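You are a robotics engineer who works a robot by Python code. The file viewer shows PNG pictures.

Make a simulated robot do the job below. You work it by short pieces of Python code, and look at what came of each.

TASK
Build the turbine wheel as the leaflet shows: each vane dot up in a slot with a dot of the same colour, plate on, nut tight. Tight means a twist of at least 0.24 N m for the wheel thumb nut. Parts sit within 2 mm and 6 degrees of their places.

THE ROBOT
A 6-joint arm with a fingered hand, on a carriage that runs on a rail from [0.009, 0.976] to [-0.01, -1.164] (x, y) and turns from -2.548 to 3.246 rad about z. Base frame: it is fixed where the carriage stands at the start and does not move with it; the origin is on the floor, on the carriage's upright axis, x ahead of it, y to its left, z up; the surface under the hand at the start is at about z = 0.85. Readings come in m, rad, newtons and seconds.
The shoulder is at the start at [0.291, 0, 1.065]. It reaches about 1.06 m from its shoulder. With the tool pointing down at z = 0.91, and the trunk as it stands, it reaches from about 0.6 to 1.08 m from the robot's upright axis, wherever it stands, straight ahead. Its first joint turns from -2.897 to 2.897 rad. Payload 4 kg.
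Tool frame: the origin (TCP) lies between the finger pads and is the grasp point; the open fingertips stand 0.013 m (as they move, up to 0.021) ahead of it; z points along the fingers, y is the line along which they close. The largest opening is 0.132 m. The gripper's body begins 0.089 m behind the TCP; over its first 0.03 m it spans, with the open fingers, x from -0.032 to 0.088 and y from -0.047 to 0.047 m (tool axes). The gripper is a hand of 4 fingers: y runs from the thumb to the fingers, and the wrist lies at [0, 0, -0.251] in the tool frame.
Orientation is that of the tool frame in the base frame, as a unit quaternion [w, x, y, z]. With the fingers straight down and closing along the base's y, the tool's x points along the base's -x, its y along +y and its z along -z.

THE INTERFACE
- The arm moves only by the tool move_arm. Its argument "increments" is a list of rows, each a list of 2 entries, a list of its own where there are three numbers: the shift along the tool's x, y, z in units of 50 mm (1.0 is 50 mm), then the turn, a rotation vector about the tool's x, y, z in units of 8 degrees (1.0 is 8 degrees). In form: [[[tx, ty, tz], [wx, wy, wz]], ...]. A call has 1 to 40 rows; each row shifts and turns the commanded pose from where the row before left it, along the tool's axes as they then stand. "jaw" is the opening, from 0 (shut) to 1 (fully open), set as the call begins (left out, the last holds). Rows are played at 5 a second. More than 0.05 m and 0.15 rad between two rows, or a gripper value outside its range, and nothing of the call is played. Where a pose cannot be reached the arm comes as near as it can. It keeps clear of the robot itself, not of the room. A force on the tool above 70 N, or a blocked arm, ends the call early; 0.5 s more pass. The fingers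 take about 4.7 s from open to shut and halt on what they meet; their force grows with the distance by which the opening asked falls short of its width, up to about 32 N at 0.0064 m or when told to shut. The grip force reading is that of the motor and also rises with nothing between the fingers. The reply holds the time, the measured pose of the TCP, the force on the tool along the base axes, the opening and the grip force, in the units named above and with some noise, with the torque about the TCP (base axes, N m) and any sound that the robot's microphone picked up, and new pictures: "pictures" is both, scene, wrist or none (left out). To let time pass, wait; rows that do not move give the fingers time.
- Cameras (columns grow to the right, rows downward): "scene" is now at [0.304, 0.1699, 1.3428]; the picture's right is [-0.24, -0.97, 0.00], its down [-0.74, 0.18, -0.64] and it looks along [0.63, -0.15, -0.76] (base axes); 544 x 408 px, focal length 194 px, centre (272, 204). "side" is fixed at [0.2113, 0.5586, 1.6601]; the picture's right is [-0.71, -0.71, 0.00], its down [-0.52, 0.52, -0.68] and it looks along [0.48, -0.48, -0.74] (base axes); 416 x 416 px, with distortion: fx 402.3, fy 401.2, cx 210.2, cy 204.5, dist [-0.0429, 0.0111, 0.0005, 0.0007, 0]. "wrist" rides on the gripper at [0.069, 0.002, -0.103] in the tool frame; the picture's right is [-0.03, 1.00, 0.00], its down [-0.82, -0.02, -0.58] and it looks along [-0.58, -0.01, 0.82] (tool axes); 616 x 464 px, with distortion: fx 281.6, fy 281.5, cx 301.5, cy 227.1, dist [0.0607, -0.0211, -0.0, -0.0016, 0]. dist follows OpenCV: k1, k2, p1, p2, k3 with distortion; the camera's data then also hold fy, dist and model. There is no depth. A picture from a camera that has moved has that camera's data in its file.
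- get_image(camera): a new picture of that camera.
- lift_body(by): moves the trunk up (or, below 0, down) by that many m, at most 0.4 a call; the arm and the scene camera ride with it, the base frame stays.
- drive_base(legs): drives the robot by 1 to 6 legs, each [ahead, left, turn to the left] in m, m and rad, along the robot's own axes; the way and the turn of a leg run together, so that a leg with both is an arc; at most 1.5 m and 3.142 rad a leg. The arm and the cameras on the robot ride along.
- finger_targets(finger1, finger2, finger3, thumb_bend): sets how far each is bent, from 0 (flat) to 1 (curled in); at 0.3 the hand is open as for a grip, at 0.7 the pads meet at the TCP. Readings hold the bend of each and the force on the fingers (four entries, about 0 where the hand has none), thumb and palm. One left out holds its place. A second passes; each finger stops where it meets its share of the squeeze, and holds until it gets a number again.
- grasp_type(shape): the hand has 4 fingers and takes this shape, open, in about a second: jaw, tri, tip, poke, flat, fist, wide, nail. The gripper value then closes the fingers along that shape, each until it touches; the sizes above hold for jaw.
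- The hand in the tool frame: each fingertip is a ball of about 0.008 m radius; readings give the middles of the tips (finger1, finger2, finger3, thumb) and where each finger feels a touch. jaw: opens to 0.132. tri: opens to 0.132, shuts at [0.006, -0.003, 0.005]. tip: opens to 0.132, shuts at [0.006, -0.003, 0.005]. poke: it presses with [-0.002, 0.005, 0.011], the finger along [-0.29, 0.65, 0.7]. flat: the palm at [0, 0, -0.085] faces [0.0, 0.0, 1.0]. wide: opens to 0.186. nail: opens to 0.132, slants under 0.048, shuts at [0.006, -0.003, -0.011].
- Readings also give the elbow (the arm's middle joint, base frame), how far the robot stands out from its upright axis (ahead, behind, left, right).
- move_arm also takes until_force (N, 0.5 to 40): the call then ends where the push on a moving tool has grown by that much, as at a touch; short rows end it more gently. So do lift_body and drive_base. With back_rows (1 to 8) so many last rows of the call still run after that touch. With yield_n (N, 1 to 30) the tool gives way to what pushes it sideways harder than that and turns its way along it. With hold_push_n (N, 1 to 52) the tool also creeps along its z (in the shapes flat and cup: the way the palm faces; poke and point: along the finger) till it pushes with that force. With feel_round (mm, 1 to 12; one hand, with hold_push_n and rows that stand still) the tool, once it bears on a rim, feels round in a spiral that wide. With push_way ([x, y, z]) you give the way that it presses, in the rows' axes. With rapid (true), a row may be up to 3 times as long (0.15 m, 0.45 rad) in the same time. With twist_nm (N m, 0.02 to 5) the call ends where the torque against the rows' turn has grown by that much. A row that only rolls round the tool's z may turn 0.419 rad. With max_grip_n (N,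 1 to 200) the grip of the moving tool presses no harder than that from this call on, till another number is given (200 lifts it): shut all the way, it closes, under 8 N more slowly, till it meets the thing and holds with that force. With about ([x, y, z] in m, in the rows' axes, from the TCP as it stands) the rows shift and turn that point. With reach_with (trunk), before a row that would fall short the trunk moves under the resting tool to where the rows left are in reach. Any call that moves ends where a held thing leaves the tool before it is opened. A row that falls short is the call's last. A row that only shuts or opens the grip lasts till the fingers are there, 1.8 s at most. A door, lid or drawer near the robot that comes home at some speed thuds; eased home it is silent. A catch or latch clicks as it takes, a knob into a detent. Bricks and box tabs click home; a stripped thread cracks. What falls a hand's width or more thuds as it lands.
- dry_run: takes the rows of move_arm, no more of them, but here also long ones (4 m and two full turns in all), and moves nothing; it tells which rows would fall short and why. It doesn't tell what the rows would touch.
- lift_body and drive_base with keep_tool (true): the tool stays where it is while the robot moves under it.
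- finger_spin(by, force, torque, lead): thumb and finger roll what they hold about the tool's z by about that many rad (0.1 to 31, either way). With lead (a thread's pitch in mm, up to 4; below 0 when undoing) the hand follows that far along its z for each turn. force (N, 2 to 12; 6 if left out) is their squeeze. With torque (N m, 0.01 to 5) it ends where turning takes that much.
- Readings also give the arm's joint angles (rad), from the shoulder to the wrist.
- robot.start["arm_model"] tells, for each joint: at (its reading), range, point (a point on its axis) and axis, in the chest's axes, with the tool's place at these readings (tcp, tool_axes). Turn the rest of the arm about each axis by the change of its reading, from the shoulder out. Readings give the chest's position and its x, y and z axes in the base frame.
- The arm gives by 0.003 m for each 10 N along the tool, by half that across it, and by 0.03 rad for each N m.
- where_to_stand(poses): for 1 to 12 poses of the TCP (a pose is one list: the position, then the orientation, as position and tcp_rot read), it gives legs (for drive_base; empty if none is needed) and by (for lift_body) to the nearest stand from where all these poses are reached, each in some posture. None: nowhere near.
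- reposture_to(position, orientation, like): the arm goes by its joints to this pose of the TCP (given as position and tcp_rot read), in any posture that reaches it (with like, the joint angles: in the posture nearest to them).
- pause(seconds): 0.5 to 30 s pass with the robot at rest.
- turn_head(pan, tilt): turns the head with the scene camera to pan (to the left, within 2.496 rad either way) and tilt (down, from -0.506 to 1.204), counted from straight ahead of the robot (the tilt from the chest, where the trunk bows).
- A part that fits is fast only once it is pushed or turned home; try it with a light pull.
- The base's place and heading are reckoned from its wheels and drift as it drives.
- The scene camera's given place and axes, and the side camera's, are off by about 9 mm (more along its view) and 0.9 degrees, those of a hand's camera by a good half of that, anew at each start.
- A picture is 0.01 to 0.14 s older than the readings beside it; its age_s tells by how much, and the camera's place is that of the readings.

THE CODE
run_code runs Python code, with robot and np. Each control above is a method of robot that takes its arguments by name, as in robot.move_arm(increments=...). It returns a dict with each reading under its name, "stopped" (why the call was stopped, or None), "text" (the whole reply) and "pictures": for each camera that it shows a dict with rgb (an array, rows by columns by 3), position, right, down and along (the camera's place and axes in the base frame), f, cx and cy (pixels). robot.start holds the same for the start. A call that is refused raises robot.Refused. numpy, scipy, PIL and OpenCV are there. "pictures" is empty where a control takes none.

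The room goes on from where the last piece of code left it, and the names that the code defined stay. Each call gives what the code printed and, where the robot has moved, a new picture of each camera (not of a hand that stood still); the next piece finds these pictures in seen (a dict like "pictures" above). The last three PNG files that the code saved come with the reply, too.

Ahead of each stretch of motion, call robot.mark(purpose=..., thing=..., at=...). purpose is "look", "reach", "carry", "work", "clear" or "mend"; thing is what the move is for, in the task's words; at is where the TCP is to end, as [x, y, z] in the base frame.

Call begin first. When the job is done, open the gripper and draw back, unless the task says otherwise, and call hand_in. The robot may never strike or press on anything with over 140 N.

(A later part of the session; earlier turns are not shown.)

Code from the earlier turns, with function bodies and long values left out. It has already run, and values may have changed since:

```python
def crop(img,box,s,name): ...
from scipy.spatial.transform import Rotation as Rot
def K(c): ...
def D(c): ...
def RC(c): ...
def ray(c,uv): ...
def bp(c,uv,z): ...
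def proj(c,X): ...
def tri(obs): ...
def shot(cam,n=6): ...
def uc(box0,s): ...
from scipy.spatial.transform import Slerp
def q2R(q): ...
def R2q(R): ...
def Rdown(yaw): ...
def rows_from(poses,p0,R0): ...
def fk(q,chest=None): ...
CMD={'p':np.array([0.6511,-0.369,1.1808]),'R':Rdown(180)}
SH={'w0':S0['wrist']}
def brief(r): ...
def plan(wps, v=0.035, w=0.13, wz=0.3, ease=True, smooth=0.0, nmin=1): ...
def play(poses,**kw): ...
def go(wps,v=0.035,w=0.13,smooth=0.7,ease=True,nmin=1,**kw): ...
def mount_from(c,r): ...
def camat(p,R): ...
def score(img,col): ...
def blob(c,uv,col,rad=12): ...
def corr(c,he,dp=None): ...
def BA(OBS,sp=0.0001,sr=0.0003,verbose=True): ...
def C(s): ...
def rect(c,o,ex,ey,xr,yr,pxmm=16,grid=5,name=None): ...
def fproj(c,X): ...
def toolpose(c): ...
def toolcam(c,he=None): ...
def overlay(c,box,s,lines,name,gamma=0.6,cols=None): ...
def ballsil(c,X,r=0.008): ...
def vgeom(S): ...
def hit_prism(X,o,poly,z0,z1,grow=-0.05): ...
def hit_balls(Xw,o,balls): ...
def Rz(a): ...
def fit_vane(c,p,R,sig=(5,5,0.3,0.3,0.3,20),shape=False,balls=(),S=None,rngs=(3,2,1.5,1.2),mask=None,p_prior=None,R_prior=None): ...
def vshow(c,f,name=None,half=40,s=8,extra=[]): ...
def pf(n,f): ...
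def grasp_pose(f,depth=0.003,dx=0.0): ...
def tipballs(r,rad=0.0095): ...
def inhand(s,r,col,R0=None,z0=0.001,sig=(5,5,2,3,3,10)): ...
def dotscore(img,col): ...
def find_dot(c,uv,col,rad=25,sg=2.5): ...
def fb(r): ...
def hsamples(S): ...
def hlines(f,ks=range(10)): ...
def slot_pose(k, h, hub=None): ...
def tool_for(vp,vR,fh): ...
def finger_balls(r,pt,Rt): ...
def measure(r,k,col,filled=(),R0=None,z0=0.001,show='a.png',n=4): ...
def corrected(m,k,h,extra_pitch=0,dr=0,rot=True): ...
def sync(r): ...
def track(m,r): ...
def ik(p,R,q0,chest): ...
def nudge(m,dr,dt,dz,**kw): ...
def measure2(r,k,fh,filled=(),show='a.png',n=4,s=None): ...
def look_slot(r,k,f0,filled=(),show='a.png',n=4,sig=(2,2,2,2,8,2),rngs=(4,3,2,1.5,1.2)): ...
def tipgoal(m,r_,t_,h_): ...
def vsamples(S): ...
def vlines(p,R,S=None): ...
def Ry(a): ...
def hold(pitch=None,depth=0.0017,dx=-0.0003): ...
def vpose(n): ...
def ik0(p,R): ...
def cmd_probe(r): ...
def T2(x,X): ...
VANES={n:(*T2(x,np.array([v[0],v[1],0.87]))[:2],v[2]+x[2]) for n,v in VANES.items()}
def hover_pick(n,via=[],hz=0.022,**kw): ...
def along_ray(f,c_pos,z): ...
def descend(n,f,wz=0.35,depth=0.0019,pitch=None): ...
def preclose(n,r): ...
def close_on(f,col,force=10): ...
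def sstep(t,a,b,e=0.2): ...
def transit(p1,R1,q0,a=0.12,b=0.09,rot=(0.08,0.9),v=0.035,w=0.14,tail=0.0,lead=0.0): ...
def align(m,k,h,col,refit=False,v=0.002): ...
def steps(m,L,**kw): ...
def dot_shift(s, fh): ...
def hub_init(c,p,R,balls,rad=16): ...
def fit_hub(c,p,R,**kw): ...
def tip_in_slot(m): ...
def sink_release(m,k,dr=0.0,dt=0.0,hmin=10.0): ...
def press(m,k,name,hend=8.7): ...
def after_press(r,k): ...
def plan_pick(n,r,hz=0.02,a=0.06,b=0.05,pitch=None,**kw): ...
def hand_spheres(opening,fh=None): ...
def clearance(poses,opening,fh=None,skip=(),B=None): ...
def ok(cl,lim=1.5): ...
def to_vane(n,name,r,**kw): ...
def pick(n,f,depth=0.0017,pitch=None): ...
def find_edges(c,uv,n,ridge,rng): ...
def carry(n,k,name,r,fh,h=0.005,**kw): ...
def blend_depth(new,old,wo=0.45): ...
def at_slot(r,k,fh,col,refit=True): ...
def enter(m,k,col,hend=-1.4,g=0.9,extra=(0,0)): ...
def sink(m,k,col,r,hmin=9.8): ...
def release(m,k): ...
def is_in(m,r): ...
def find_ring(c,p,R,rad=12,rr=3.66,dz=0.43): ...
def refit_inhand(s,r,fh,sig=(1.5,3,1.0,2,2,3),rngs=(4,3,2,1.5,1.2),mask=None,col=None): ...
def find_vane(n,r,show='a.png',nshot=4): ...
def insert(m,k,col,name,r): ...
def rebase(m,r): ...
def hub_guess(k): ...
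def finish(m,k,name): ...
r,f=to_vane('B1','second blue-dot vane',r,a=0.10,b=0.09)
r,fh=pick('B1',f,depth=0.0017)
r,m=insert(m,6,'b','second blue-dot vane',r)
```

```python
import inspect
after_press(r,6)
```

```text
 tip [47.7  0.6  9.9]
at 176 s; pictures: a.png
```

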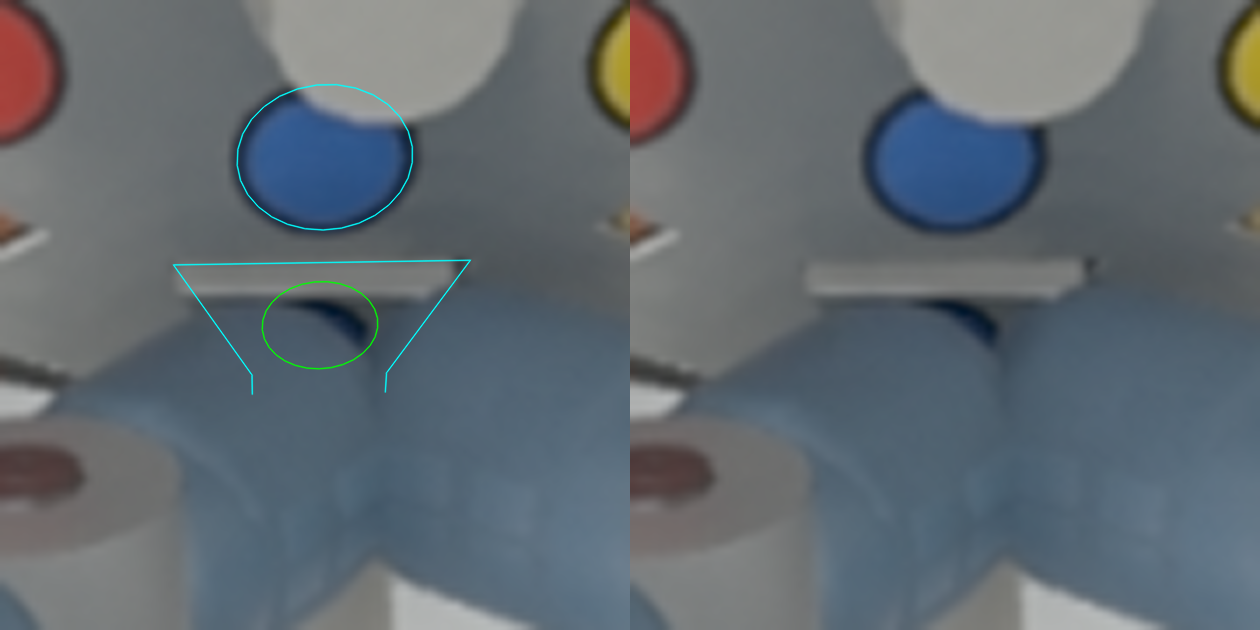

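```python
s=shot('wrist',4); crop(s['rgb'],(0,0,616,464),2,'a.png'); s2=shot('side',4); crop(s2['rgb'],(150,130,330,290),6,'b.png'); s3=shot('scene',4); crop(s3['rgb'],(240,130,400,270),7,'c.png')
```

```text
at 176 s; pictures: a.png, b.png, c.png
```

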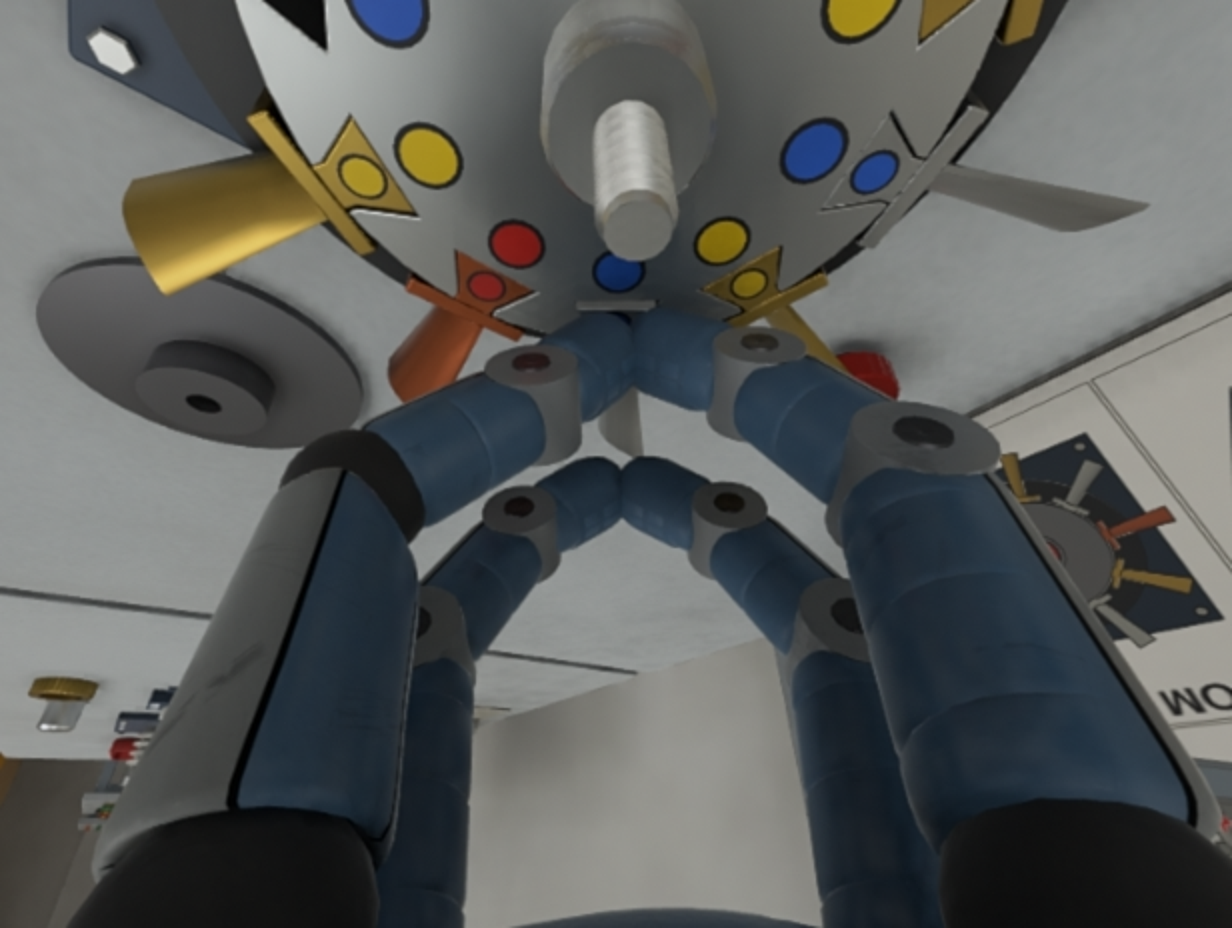

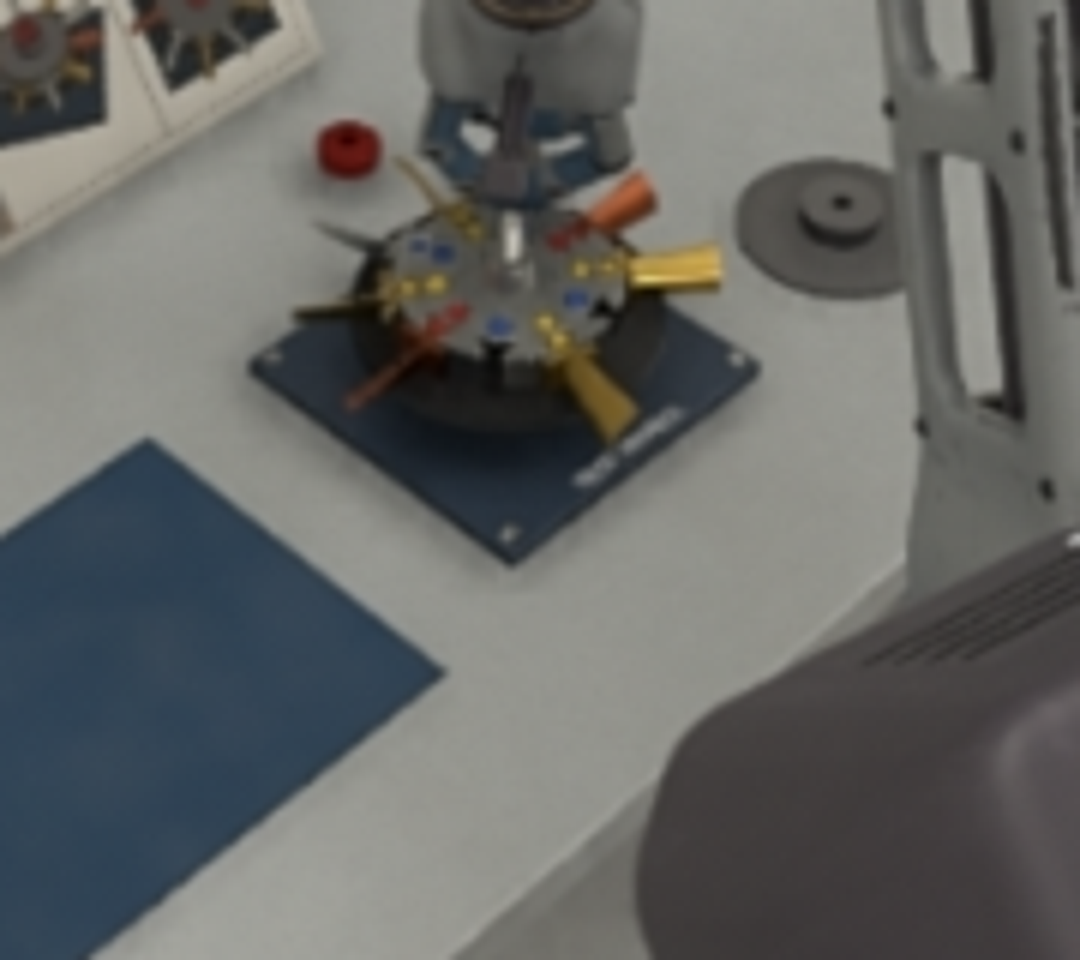

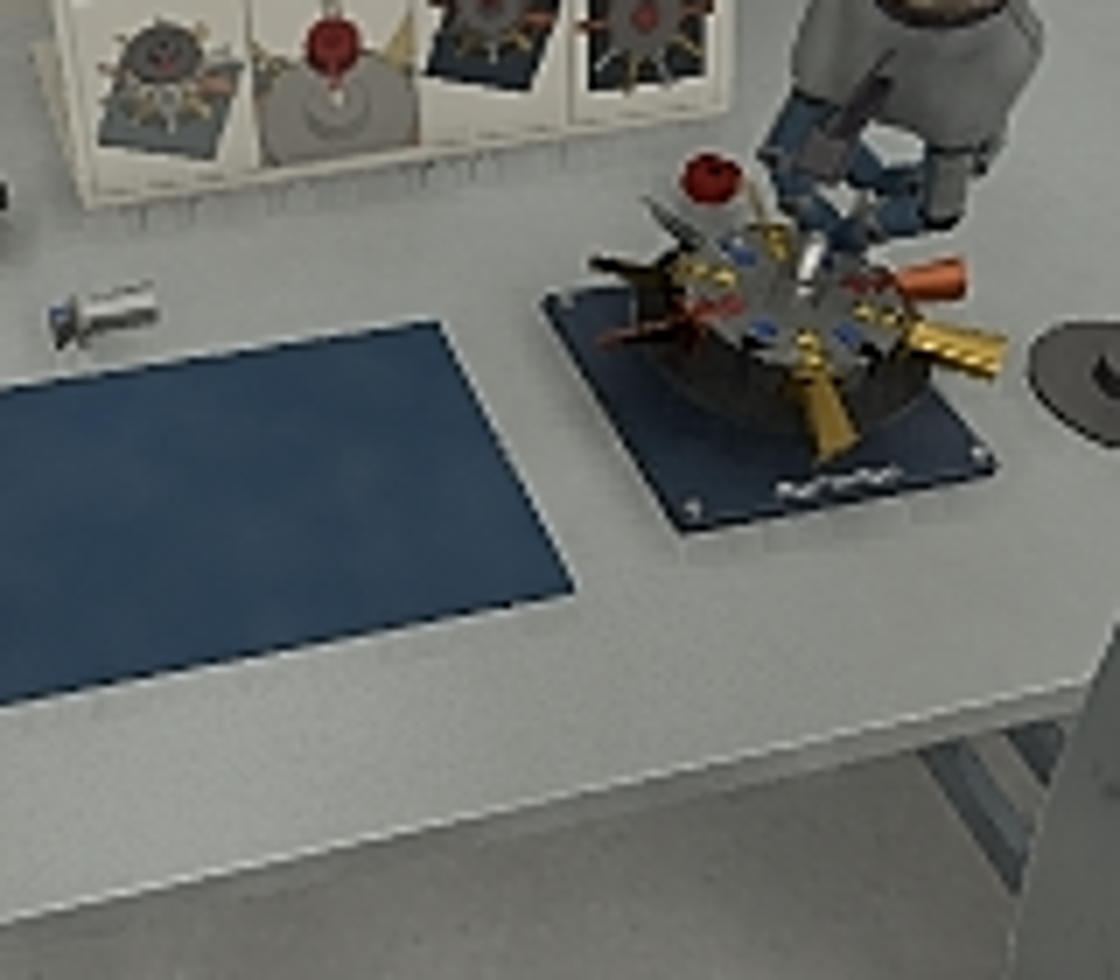

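```python
robot.mark(purpose='work',thing='second blue-dot vane',at=list(map(float,CMD['p']+m['Rs']@np.array([0.0007,0.0006,-0.002]))))
r=steps(m,[(0.7,0.6,0.0),(0,0,-0.7),(0,0,-0.7),(0,0,-0.6)])
after_press(r,6)
```

```text
t 177.2 pos [0.7644, -0.1003, 0.9333] err mm [-0.6 -1.   1.8] rot err [ 0.16 -0.    0.08] F [3.8, -0.8, 3.7] T [0.01, 0.0, -0.01] open 0.0001 grip 10.3 ff [0.0, 0.0, 0.0, 0.1, 0.0, 0.0] q [0.456, 0.4, 0.0, 2.082, -0.475, 0.354, -0.675] STOP: None
   extra {"joints allow a turn about the tool's z of": [3.665, -2.269]}
  bend [0.7, 0.71, 0.71, 0.72] ff [0.0, 0.0, 0.0, 0.1, 0.0, 0.0] tips [0.0181, 0.0084, 0.0057] [0.0175, -0.0026, 0.0031] touch None open 0.0001 None
 tip [47.8  0.8  8.4]
at 177 s; pictures: scene, wrist, side, a.png
```

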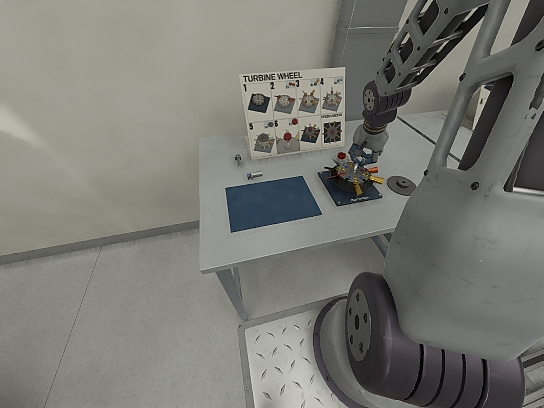

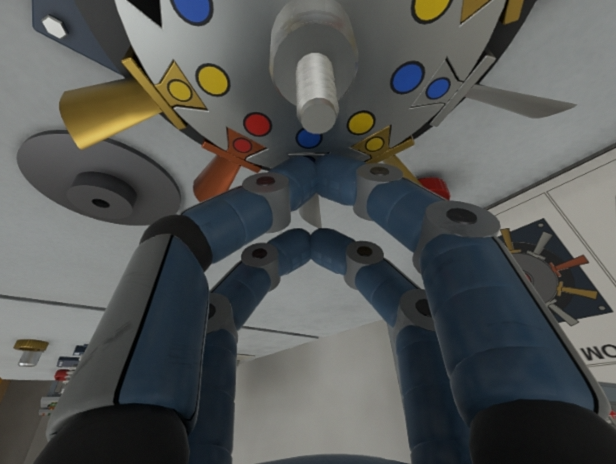

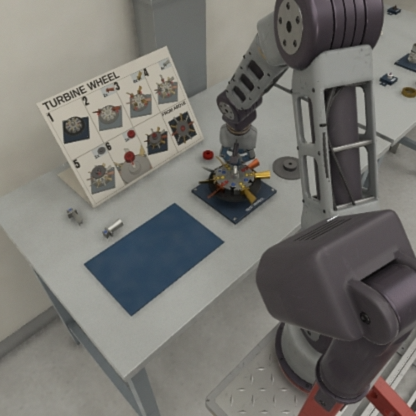

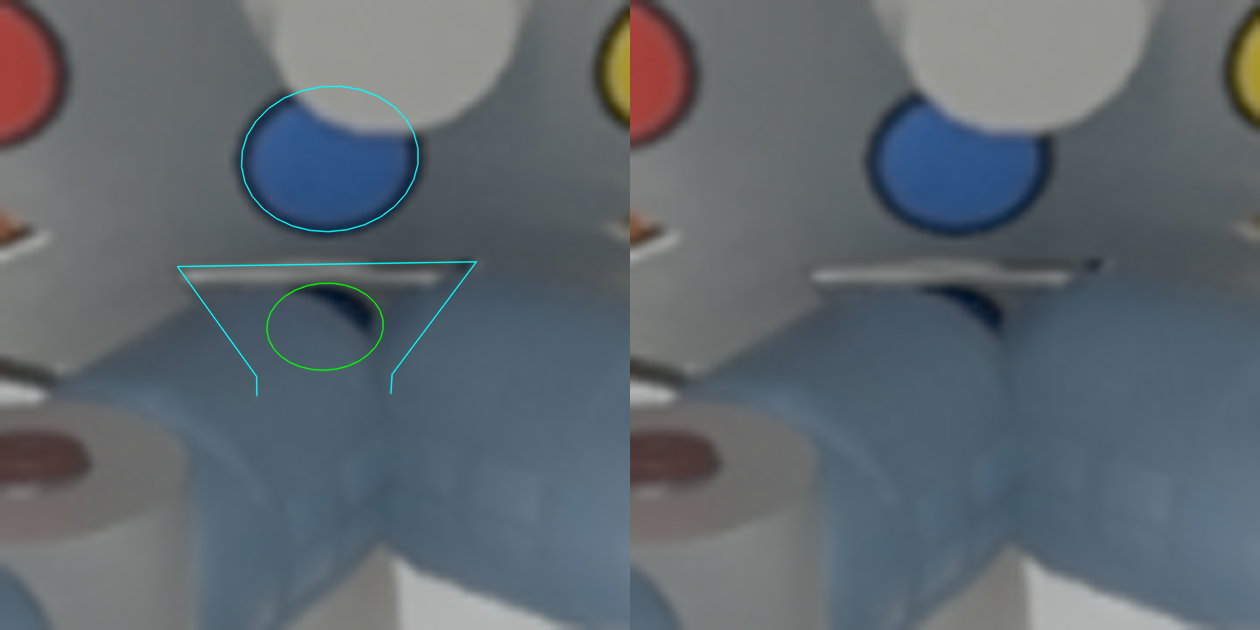

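```python
r=steps(m,[(0.3,0.2,-0.6),(0,0,-0.6)])
after_press(r,6)
```

```text
t 177.9 pos [0.7646, -0.1003, 0.933] err mm [-0.8 -0.8  2.7] rot err [ 0.26 -0.06  0.1 ] F [3.3, -0.4, 10.0] T [0.13, -0.01, -0.05] open 0.0001 grip 10.1 ff [0.0, 0.0, 0.1, 0.1, 0.1, 0.0] q [0.456, 0.401, 0.0, 2.082, -0.473, 0.354, -0.675] STOP: None
   extra {"joints allow a turn about the tool's z of": [3.665, -2.269]}
  bend [0.7, 0.71, 0.71, 0.72] ff [0.0, 0.0, 0.1, 0.1, 0.1, 0.0] tips [0.0181, 0.0084, 0.0057] [0.0175, -0.0026, 0.0031] touch None open 0.0001 None
 tip [47.4  1.   8.7]
at 178 s; pictures: scene, wrist, side, a.png
```

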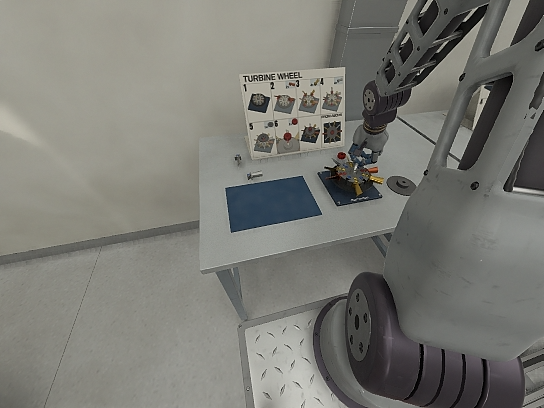

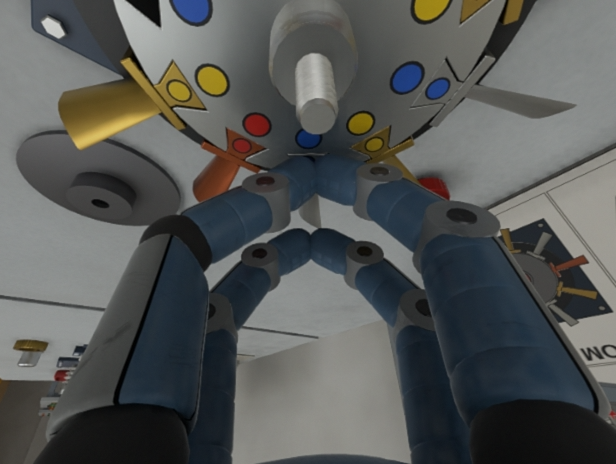

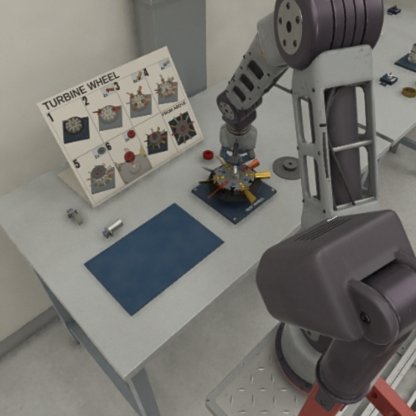

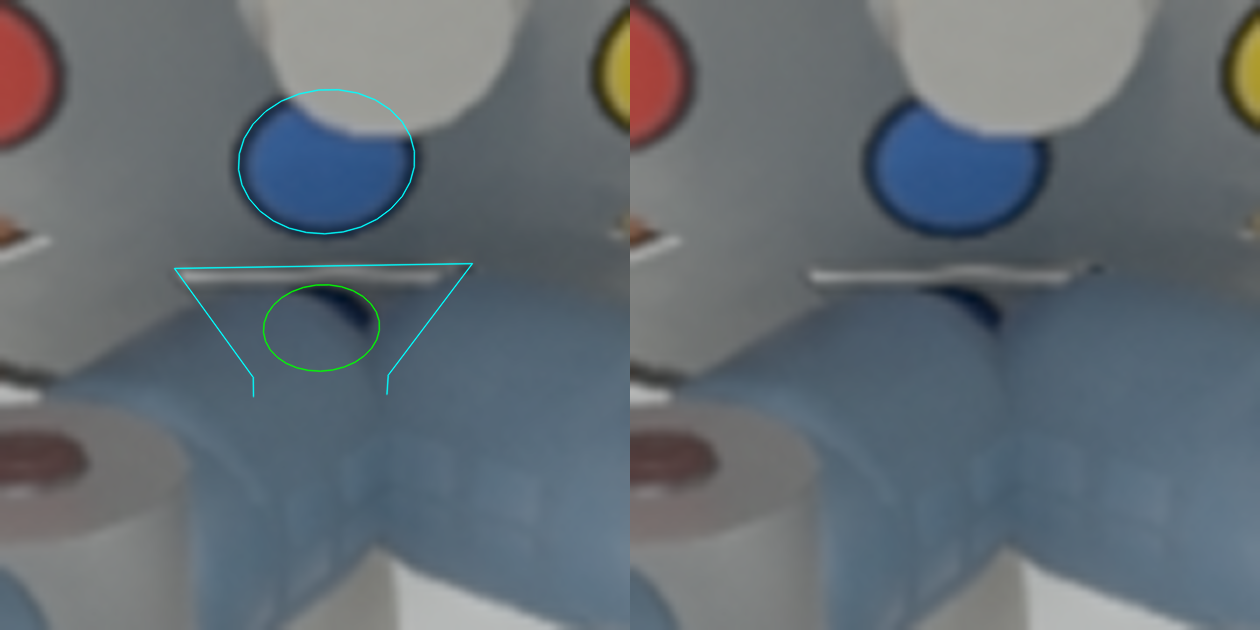

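```python
print(VANES)
r,f=to_vane('B2','third blue-dot vane',r,a=0.09,b=0.09)
```

```text
{'B2': (np.float64(0.8484399348582574), np.float64(0.29479086798907084), np.float64(-87.00064665928957)), 'B3': (np.float64(0.9804402057218601), np.float64(0.31878937819148845), np.float64(177.99935334071043))}
 plan rows 17 turn -34 j7 [-0.67  0.54] j6 min 0.37 max dq 0.15 top z 0.986
{'stud': (8.0, 1), 'hub': (19.8, 0), 'seated': (21.0, (0, 5)), 'leaflet': (81.0, 15), 'vanes': (11.9, (15, 'B2'))}
at the grasp {'stud': (302.2, 0), 'hub': (243.2, 0), 'seated': (213.9, (0, 0)), 'leaflet': (71.3, 0), 'vanes': (29.7, (0, 'B3'))}
 clear {'stud': (8.0, 1), 'hub': (19.8, 0), 'seated': (21.0, (0, 5)), 'leaflet': (81.0, 15), 'vanes': (11.9, (15, 'B2'))}
t 181.6 pos [0.85, 0.2795, 0.898] err mm [-0.  -0.3  0.3] rot err [-0.06  0.   -0.04] F [-0.1, 0.6, -0.5] T [0.01, 0.0, 0.04] open 0.0342 grip 0.1 ff [0.1, 0.0, 0.1, 0.0, 0.0, 0.0] q [-0.321, 0.658, 0.0, 1.709, -0.41, 0.906, 0.543] STOP: None
   extra {"joints allow a turn about the tool's z of": [2.443, -3.491]}
B2 p [0.85   0.2924 0.8681] ypr [-85.01   0.25  -0.06] rms 0.30 n 215 sd [0.03 0.14 0.17 0.12 0.11 0.14]
   ring 0.05 moved [ 1.5 -2.4 -0.5] 2.0
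at 182 s; pictures: scene, wrist, side, b.png
```

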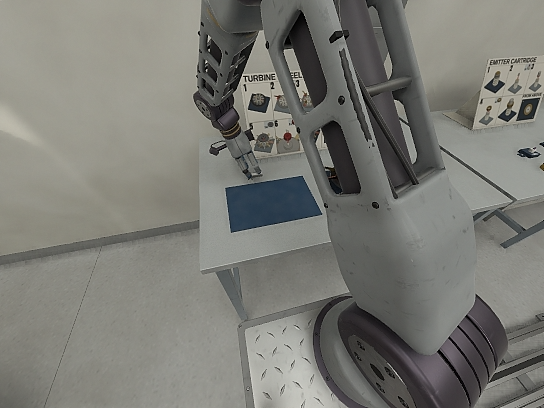

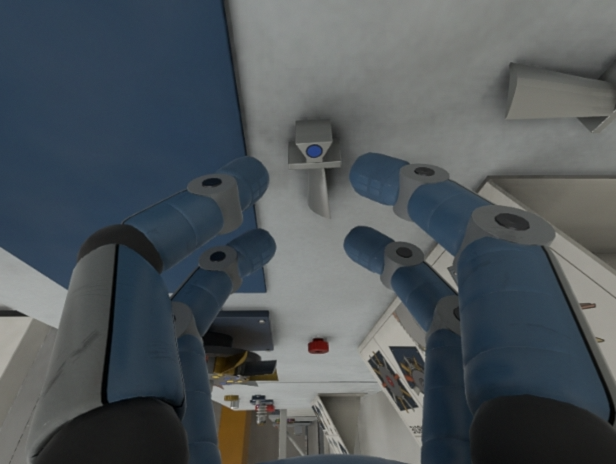

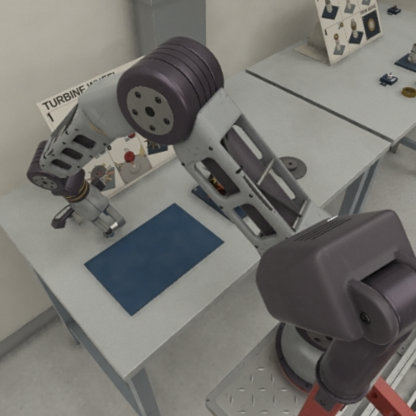

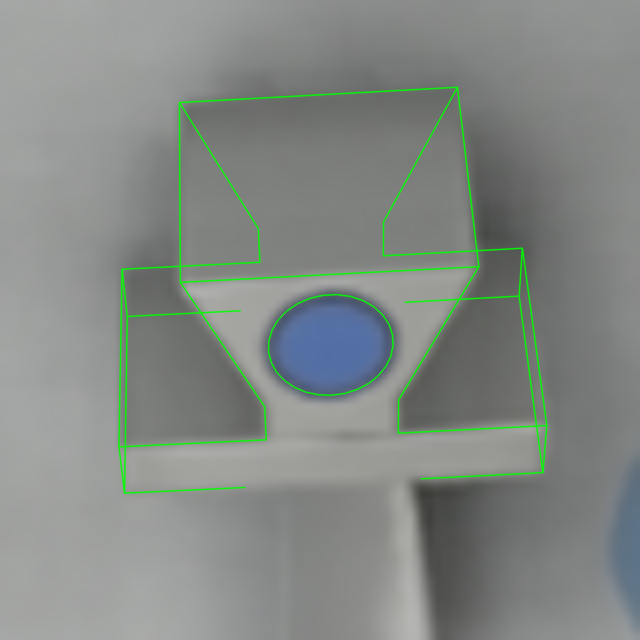

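```python
SH['b2h']=shot('wrist',6)
r,fh=pick('B2',f,depth=0.0017)
SH['b2g']=shot('wrist',6)
```

```text
t 182.7 pos [0.8517, 0.279, 0.8799] err mm [-0.7  0.5  2.9] rot err [-0.07  0.01  0.02] F [-0.3, -0.7, 0.1] T [-0.01, 0.0, 0.0] open 0.0342 grip 0.0 ff [0.0, 0.0, 0.0, 0.0, 0.1, 0.0] q [-0.321, 0.686, 0.0, 1.719, -0.429, 0.862, 0.534] STOP: None
   extra {"joints allow a turn about the tool's z of": [2.443, -3.491]}
B2 p [0.8483 0.2914 0.8682] ypr [-84.01   0.06   0.16] rms 0.26 n 195 sd [0.03 0.14 0.14 0.12 0.11 0.15]
   ring 0.09 moved [-1.6 -1.2 -0.4] 1.0
   ball in vane axes [-1.31 -0.96  1.31]  by table height: z 0.92
t 183.1 pos [0.851, 0.2768, 0.8751] err mm [-2.3 -0.9  0.7] rot err [-0.07  0.01  0.02] F [-1.2, 0.2, 0.3] T [-0.01, -0.01, -0.06] open 0.0342 grip 0.1 ff [0.1, 0.0, 0.0, 0.1, 0.0, 0.0] q [-0.319, 0.689, 0.0, 1.723, -0.433, 0.855, 0.536] STOP: None
   extra {"joints allow a turn about the tool's z of": [2.443, -3.491]}
B2 p [0.8496 0.292  0.8695] ypr [-84.37   0.24   0.01] rms 0.29 n 196 sd [0.03 0.14 0.14 0.12 0.12 0.16]
   ring 0.10 moved [-0.3 -0.7  0.9] 0.6
   ball in vane axes [ 0.06 -1.23 -2.37]  by table height: z -1.46
t 184.7 pos [0.8509, 0.2769, 0.8752] err mm [-2.4 -0.8  0.8] rot err [-0.07  0.01  0.02] F [0.1, -0.3, 0.3] T [-0.02, 0.01, -0.01] open 0.0107 grip 10.1 ff [9.6, 0.1, 0.0, 0.0, 8.2, 0.1] q [-0.319, 0.689, 0.0, 1.723, -0.433, 0.855, 0.536] STOP: None
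   extra {'mean force': [0.32, 0.07, 0.0], 'touch': [[0.0193, 0.0083, 0.0053], None, None, [0.0201, -0.0073, 0.0037]], "joints allow a turn about the tool's z of": [2.443, -3.491]}
  bend [0.68, 0.72, 0.72, 0.66] ff [9.6, 0.1, 0.0, 0.0, 8.2, 0.1] tips [0.0179, 0.0119, 0.0051] [0.018, -0.0123, 0.0048] touch [[0.0193, 0.0083, 0.0053], None, None, [0.0201, -0.0073, 0.0037]] open 0.0107 None
  in hand [17.33 -1.79  2.8 ] [ 179.7  -20.9 -178.8] ring 0.09 rms 0.12 n 60 shift (vane axes) [-0.12 -2.22  0.12] turn [ 1.1  1.6 -0.5]
at 185 s; pictures: scene, wrist, side, a.png
```

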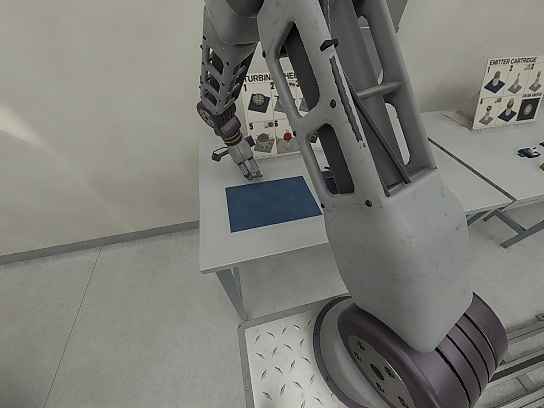

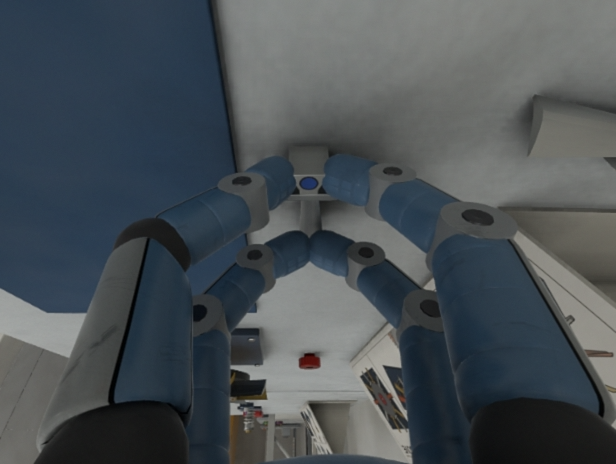

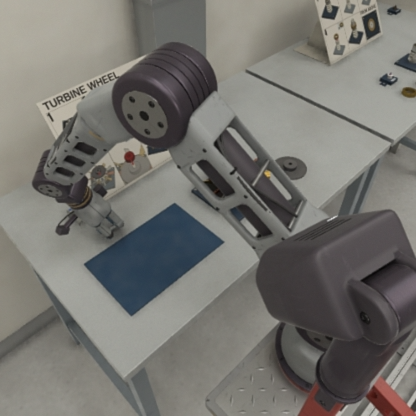

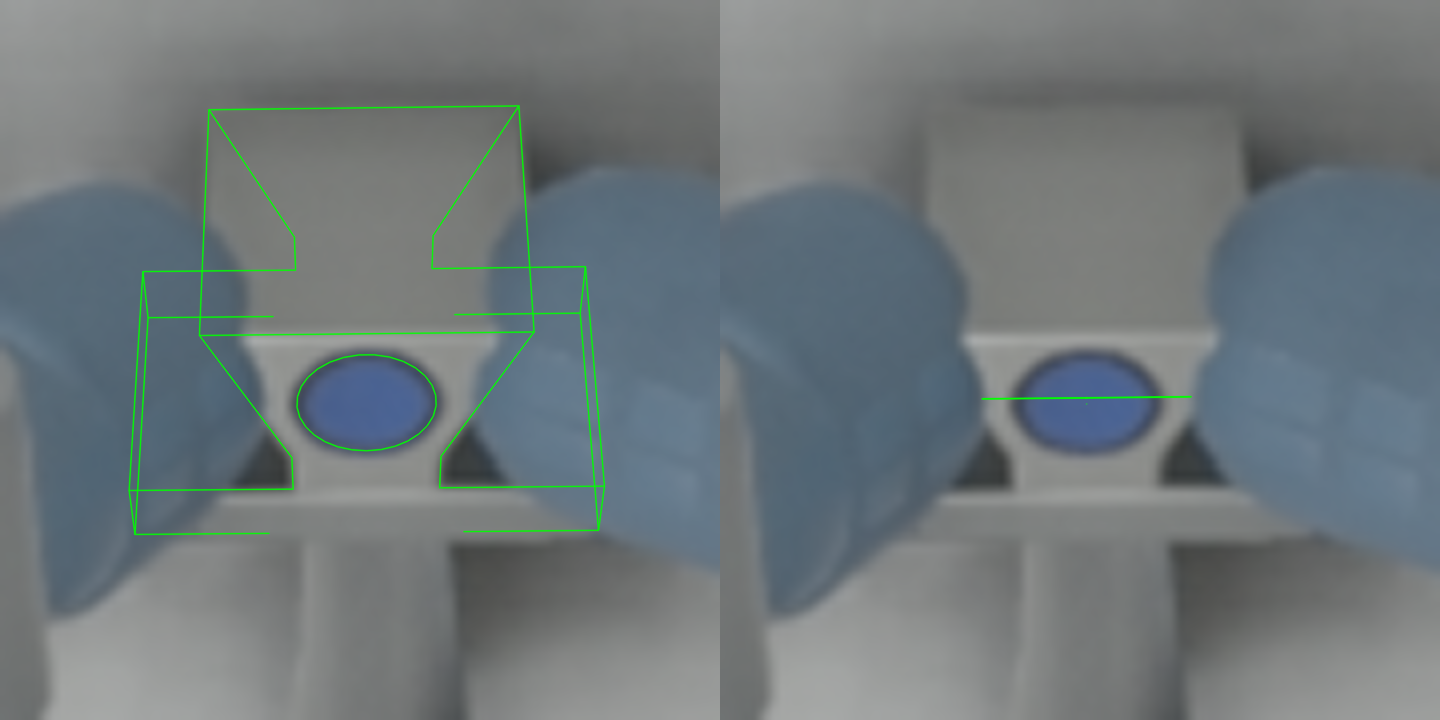

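```python
r,m=carry('B2',3,'third blue-dot vane',r,fh,a=0.16,b=0.07)
```

```text
plan rows 20 turn -78 j7 [0.48 0.98] j6 min 0.86 max dq 0.08 top z 1.003
 clear {'stud': (18.5, 15), 'hub': (3.7, 19), 'seated': (6.0, (19, 2)), 'leaflet': (76.9, 0), 'vanes': (36.0, (0, 'B3'))}
t 189.1 pos [0.673, -0.0682, 0.946] err mm [0.4 0.1 0.8] rot err [ 0.19  0.01 -0.16] F [-0.2, 0.7, 0.1] T [0.0, -0.01, 0.0] open 0.0108 grip 9.9 ff [10.7, 0.0, 0.0, 0.0, 8.3, 0.1] q [0.445, 0.476, 0.0, 1.899, -0.262, 1.068, 0.977] STOP: None
   extra {'touch': [[0.0187, 0.0079, 0.006], None, None, [0.0196, -0.0089, 0.0039]], "joints allow a turn about the tool's z of": [1.92, -3.84]}
  bend [0.68, 0.72, 0.72, 0.66] ff [10.7, 0.0, 0.0, 0.0, 8.3, 0.1] tips [0.0179, 0.0119, 0.0051] [0.018, -0.0123, 0.0048] touch [[0.0187, 0.0079, 0.006], None, None, [0.0196, -0.0089, 0.0039]] open 0.0108 None
  in hand [15.15  0.32  4.24] [-171.2  -17.3 -177.8] ring 0.03 rms 0.59 n 30 shift (vane axes) [ 2.57  2.09 -0.61] turn [ 3.9 -3.9 -8.4]
 hub p [ 0.7299 -0.0489  0.915 ] ypr [89.64 -0.15 -0.18] rms 0.31 n 222 sd [0.03 0.03 0.06 0.1  0.08 0.05]
 underside in slot axes mm [2.04 2.23 7.13] turn deg [ 3.79 -4.19 -8.45]
 true-cmd mm [-1.35 -1.97  2.08] dq mrad [-2.4 -2.3  0.  -0.2  4.6  3.2 -3.1] step [  -7.7   76.2    0.  -180.5  224.7  710.  1634.9]
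at 189 s; pictures: scene, wrist, side, a.png
```

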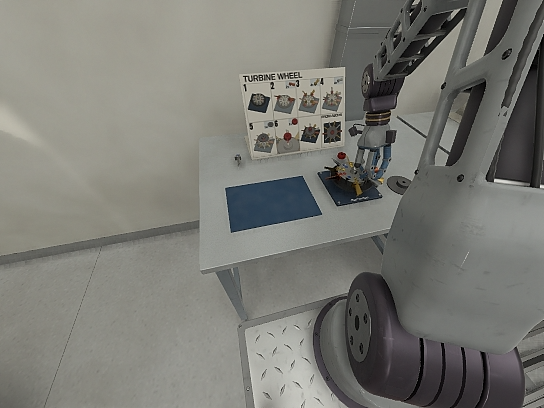

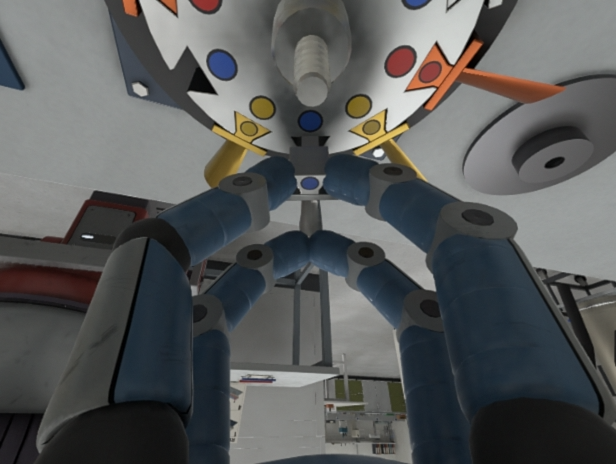

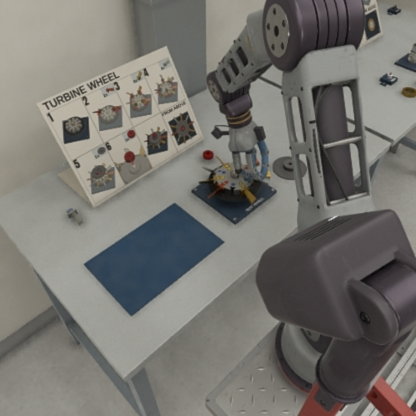

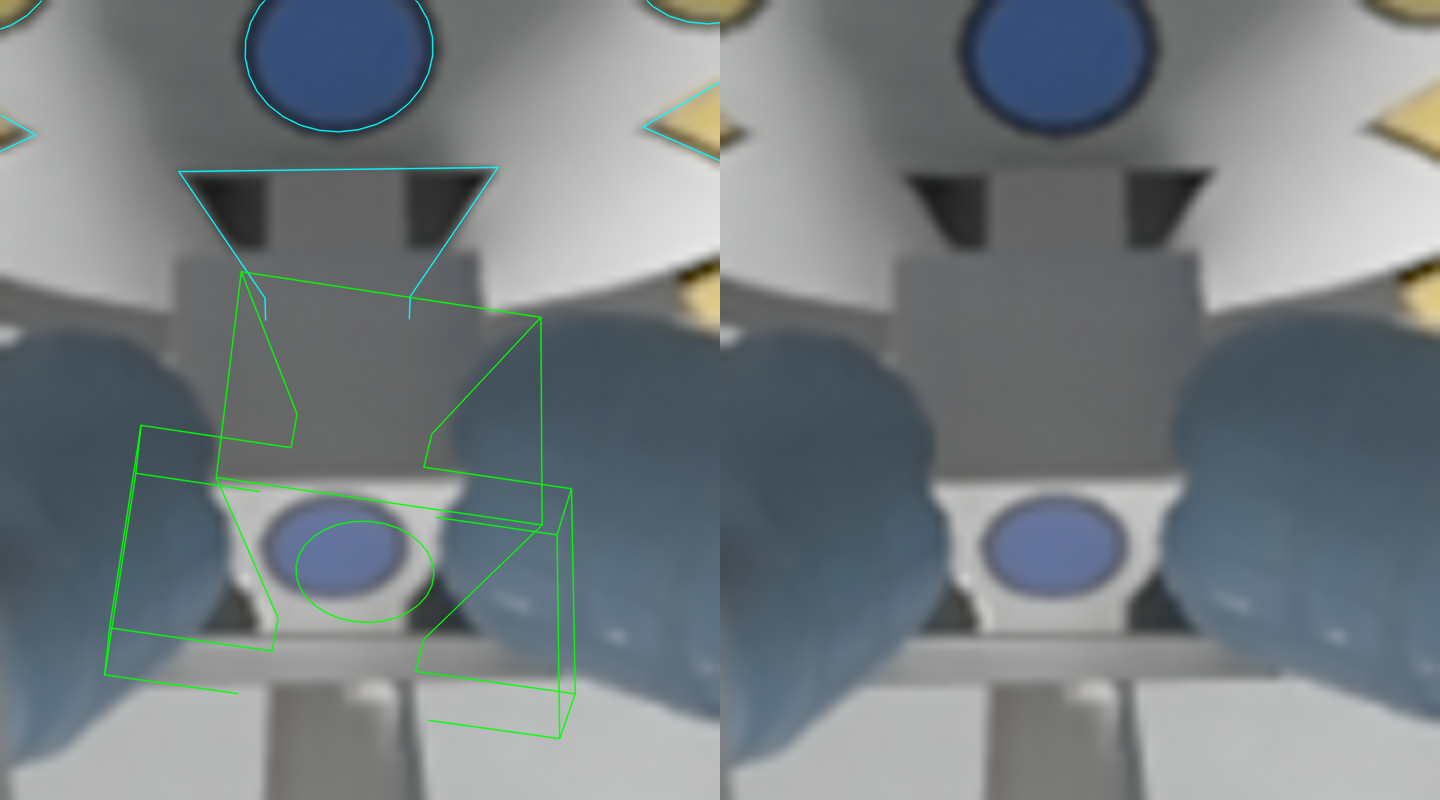

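```python
def refit_inhand(s,r,fh,sig=(1.5,3,1.0,2,2,3),rngs=(4,3,2,1.5,1.2),mask=None,col=None):
    t=toolcam(s); p,q=find_ring(t,fh['p'],fh['R'],10)
    if col=='b':
        uv=find_dot(t,fproj(t,fh['p']),'b',10); v=ray(t,uv)[0]; n=fh['R'][:,2]; o=t['position']; p=o+v*((fh['p']+n*0.00043-o)@n)/(v@n)-n*0.00043; rngs=(3,2,1.5,1.2)
    balls=[(np.array(x)+[dx,-0.0008,0],0.0088) for x in r['fingertips'] for dx in (-0.001,0.002)]
    f=fit_vane(t,p,fh['R'],sig=sig,balls=balls,rngs=rngs,mask=mask)
    print('  in hand',np.round(f['p']*1e3,2),np.round(f['ypr'],1),'ring %.2f rms %.2f n %.0f'%(q,f['rms'],f['n']),'shift (vane axes)',np.round(fh['R'].T@(f['p']-fh['p'])*1e3,2),'turn',np.round(np.degrees(Rot.from_matrix(fh['R'].T@f['R']).as_rotvec()),1))
    return t,f
m=at_slot(r,3,fh,'b')
```

```text
in hand [17.09 -1.39  3.12] [-178.1  -21.9  179.1] ring 0.03 rms 0.32 n 71 shift (vane axes) [ 0.35  0.39 -0.22] turn [-1.3  1.  -2.1]
 hub p [ 0.7299 -0.0489  0.915 ] ypr [89.64 -0.15 -0.18] rms 0.30 n 217 sd [0.03 0.03 0.06 0.1  0.09 0.06]
 underside in slot axes mm [-0.93 -0.87  6.66] turn deg [-1.42  0.68 -2.11]
 true-cmd mm [-1.34 -1.97  2.09] dq mrad [-2.4 -2.3  0.  -0.2  4.6  3.2 -3.1] step [0. 0. 0. 0. 0. 0. 0.]
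at 189 s; pictures: a.png
```

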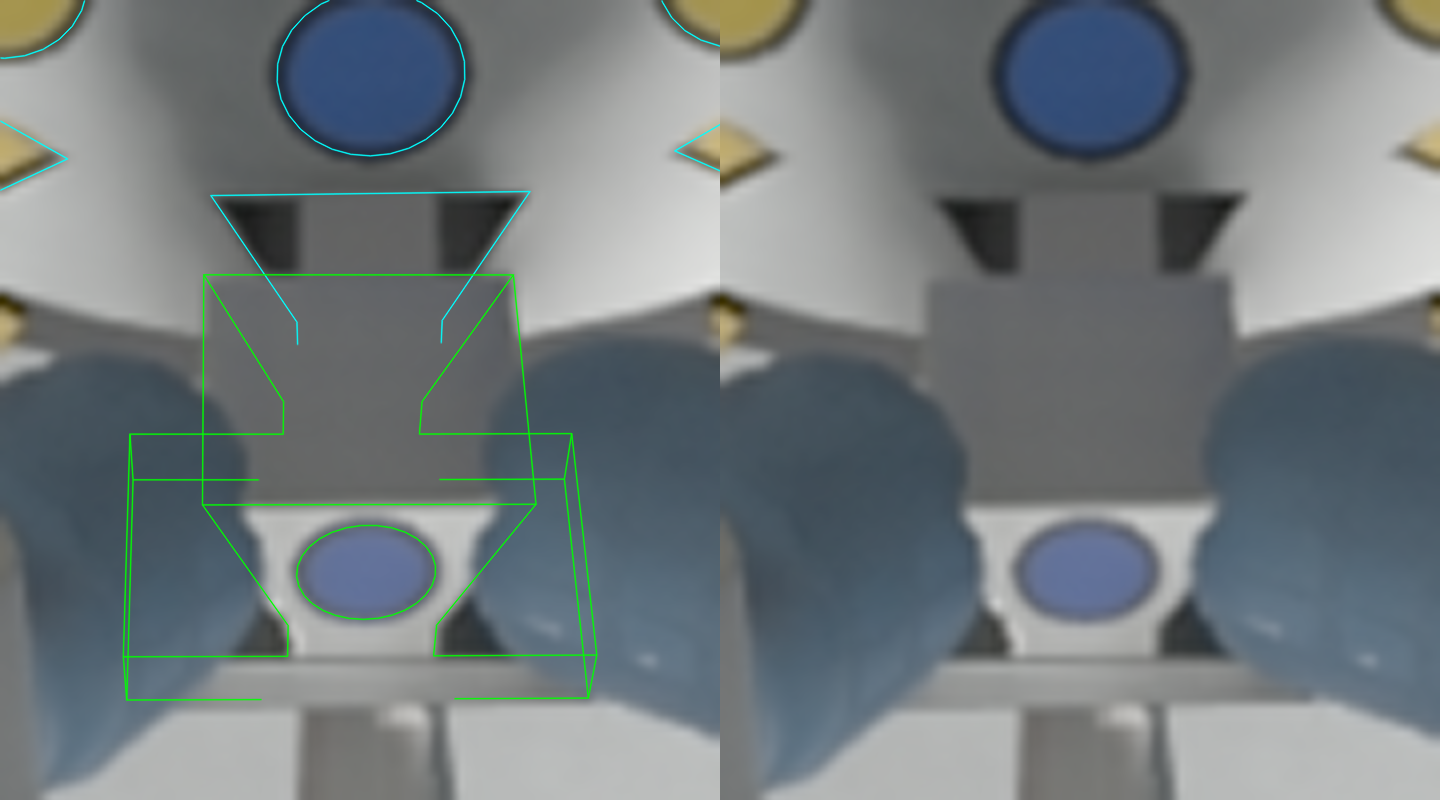

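```python
fa=m['fh']; fb_=dict(fh); fb_['p']=0.6*fh['p']+0.4*fa['p']; fb_['R']=Slerp([0,1],Rot.from_matrix([fh['R'],fa['R']]))([0.2]).as_matrix()[0]; fb_['s']=fa['s']
m=at_slot(r,3,fb_,'b',False)
```

```text
hub p [ 0.7299 -0.0489  0.915 ] ypr [89.64 -0.15 -0.18] rms 0.30 n 218 sd [0.03 0.03 0.06 0.1  0.09 0.06]
 underside in slot axes mm [-0.85 -0.8   6.72] turn deg [-0.36 -0.09 -0.46]
 true-cmd mm [-1.35 -1.97  2.08] dq mrad [-2.4 -2.3  0.  -0.2  4.6  3.2 -3.1] step [0. 0. 0. 0. 0. 0. 0.]
 top moved in hand px [0. 0.] match 1.00
at 189 s; pictures: a.png
```

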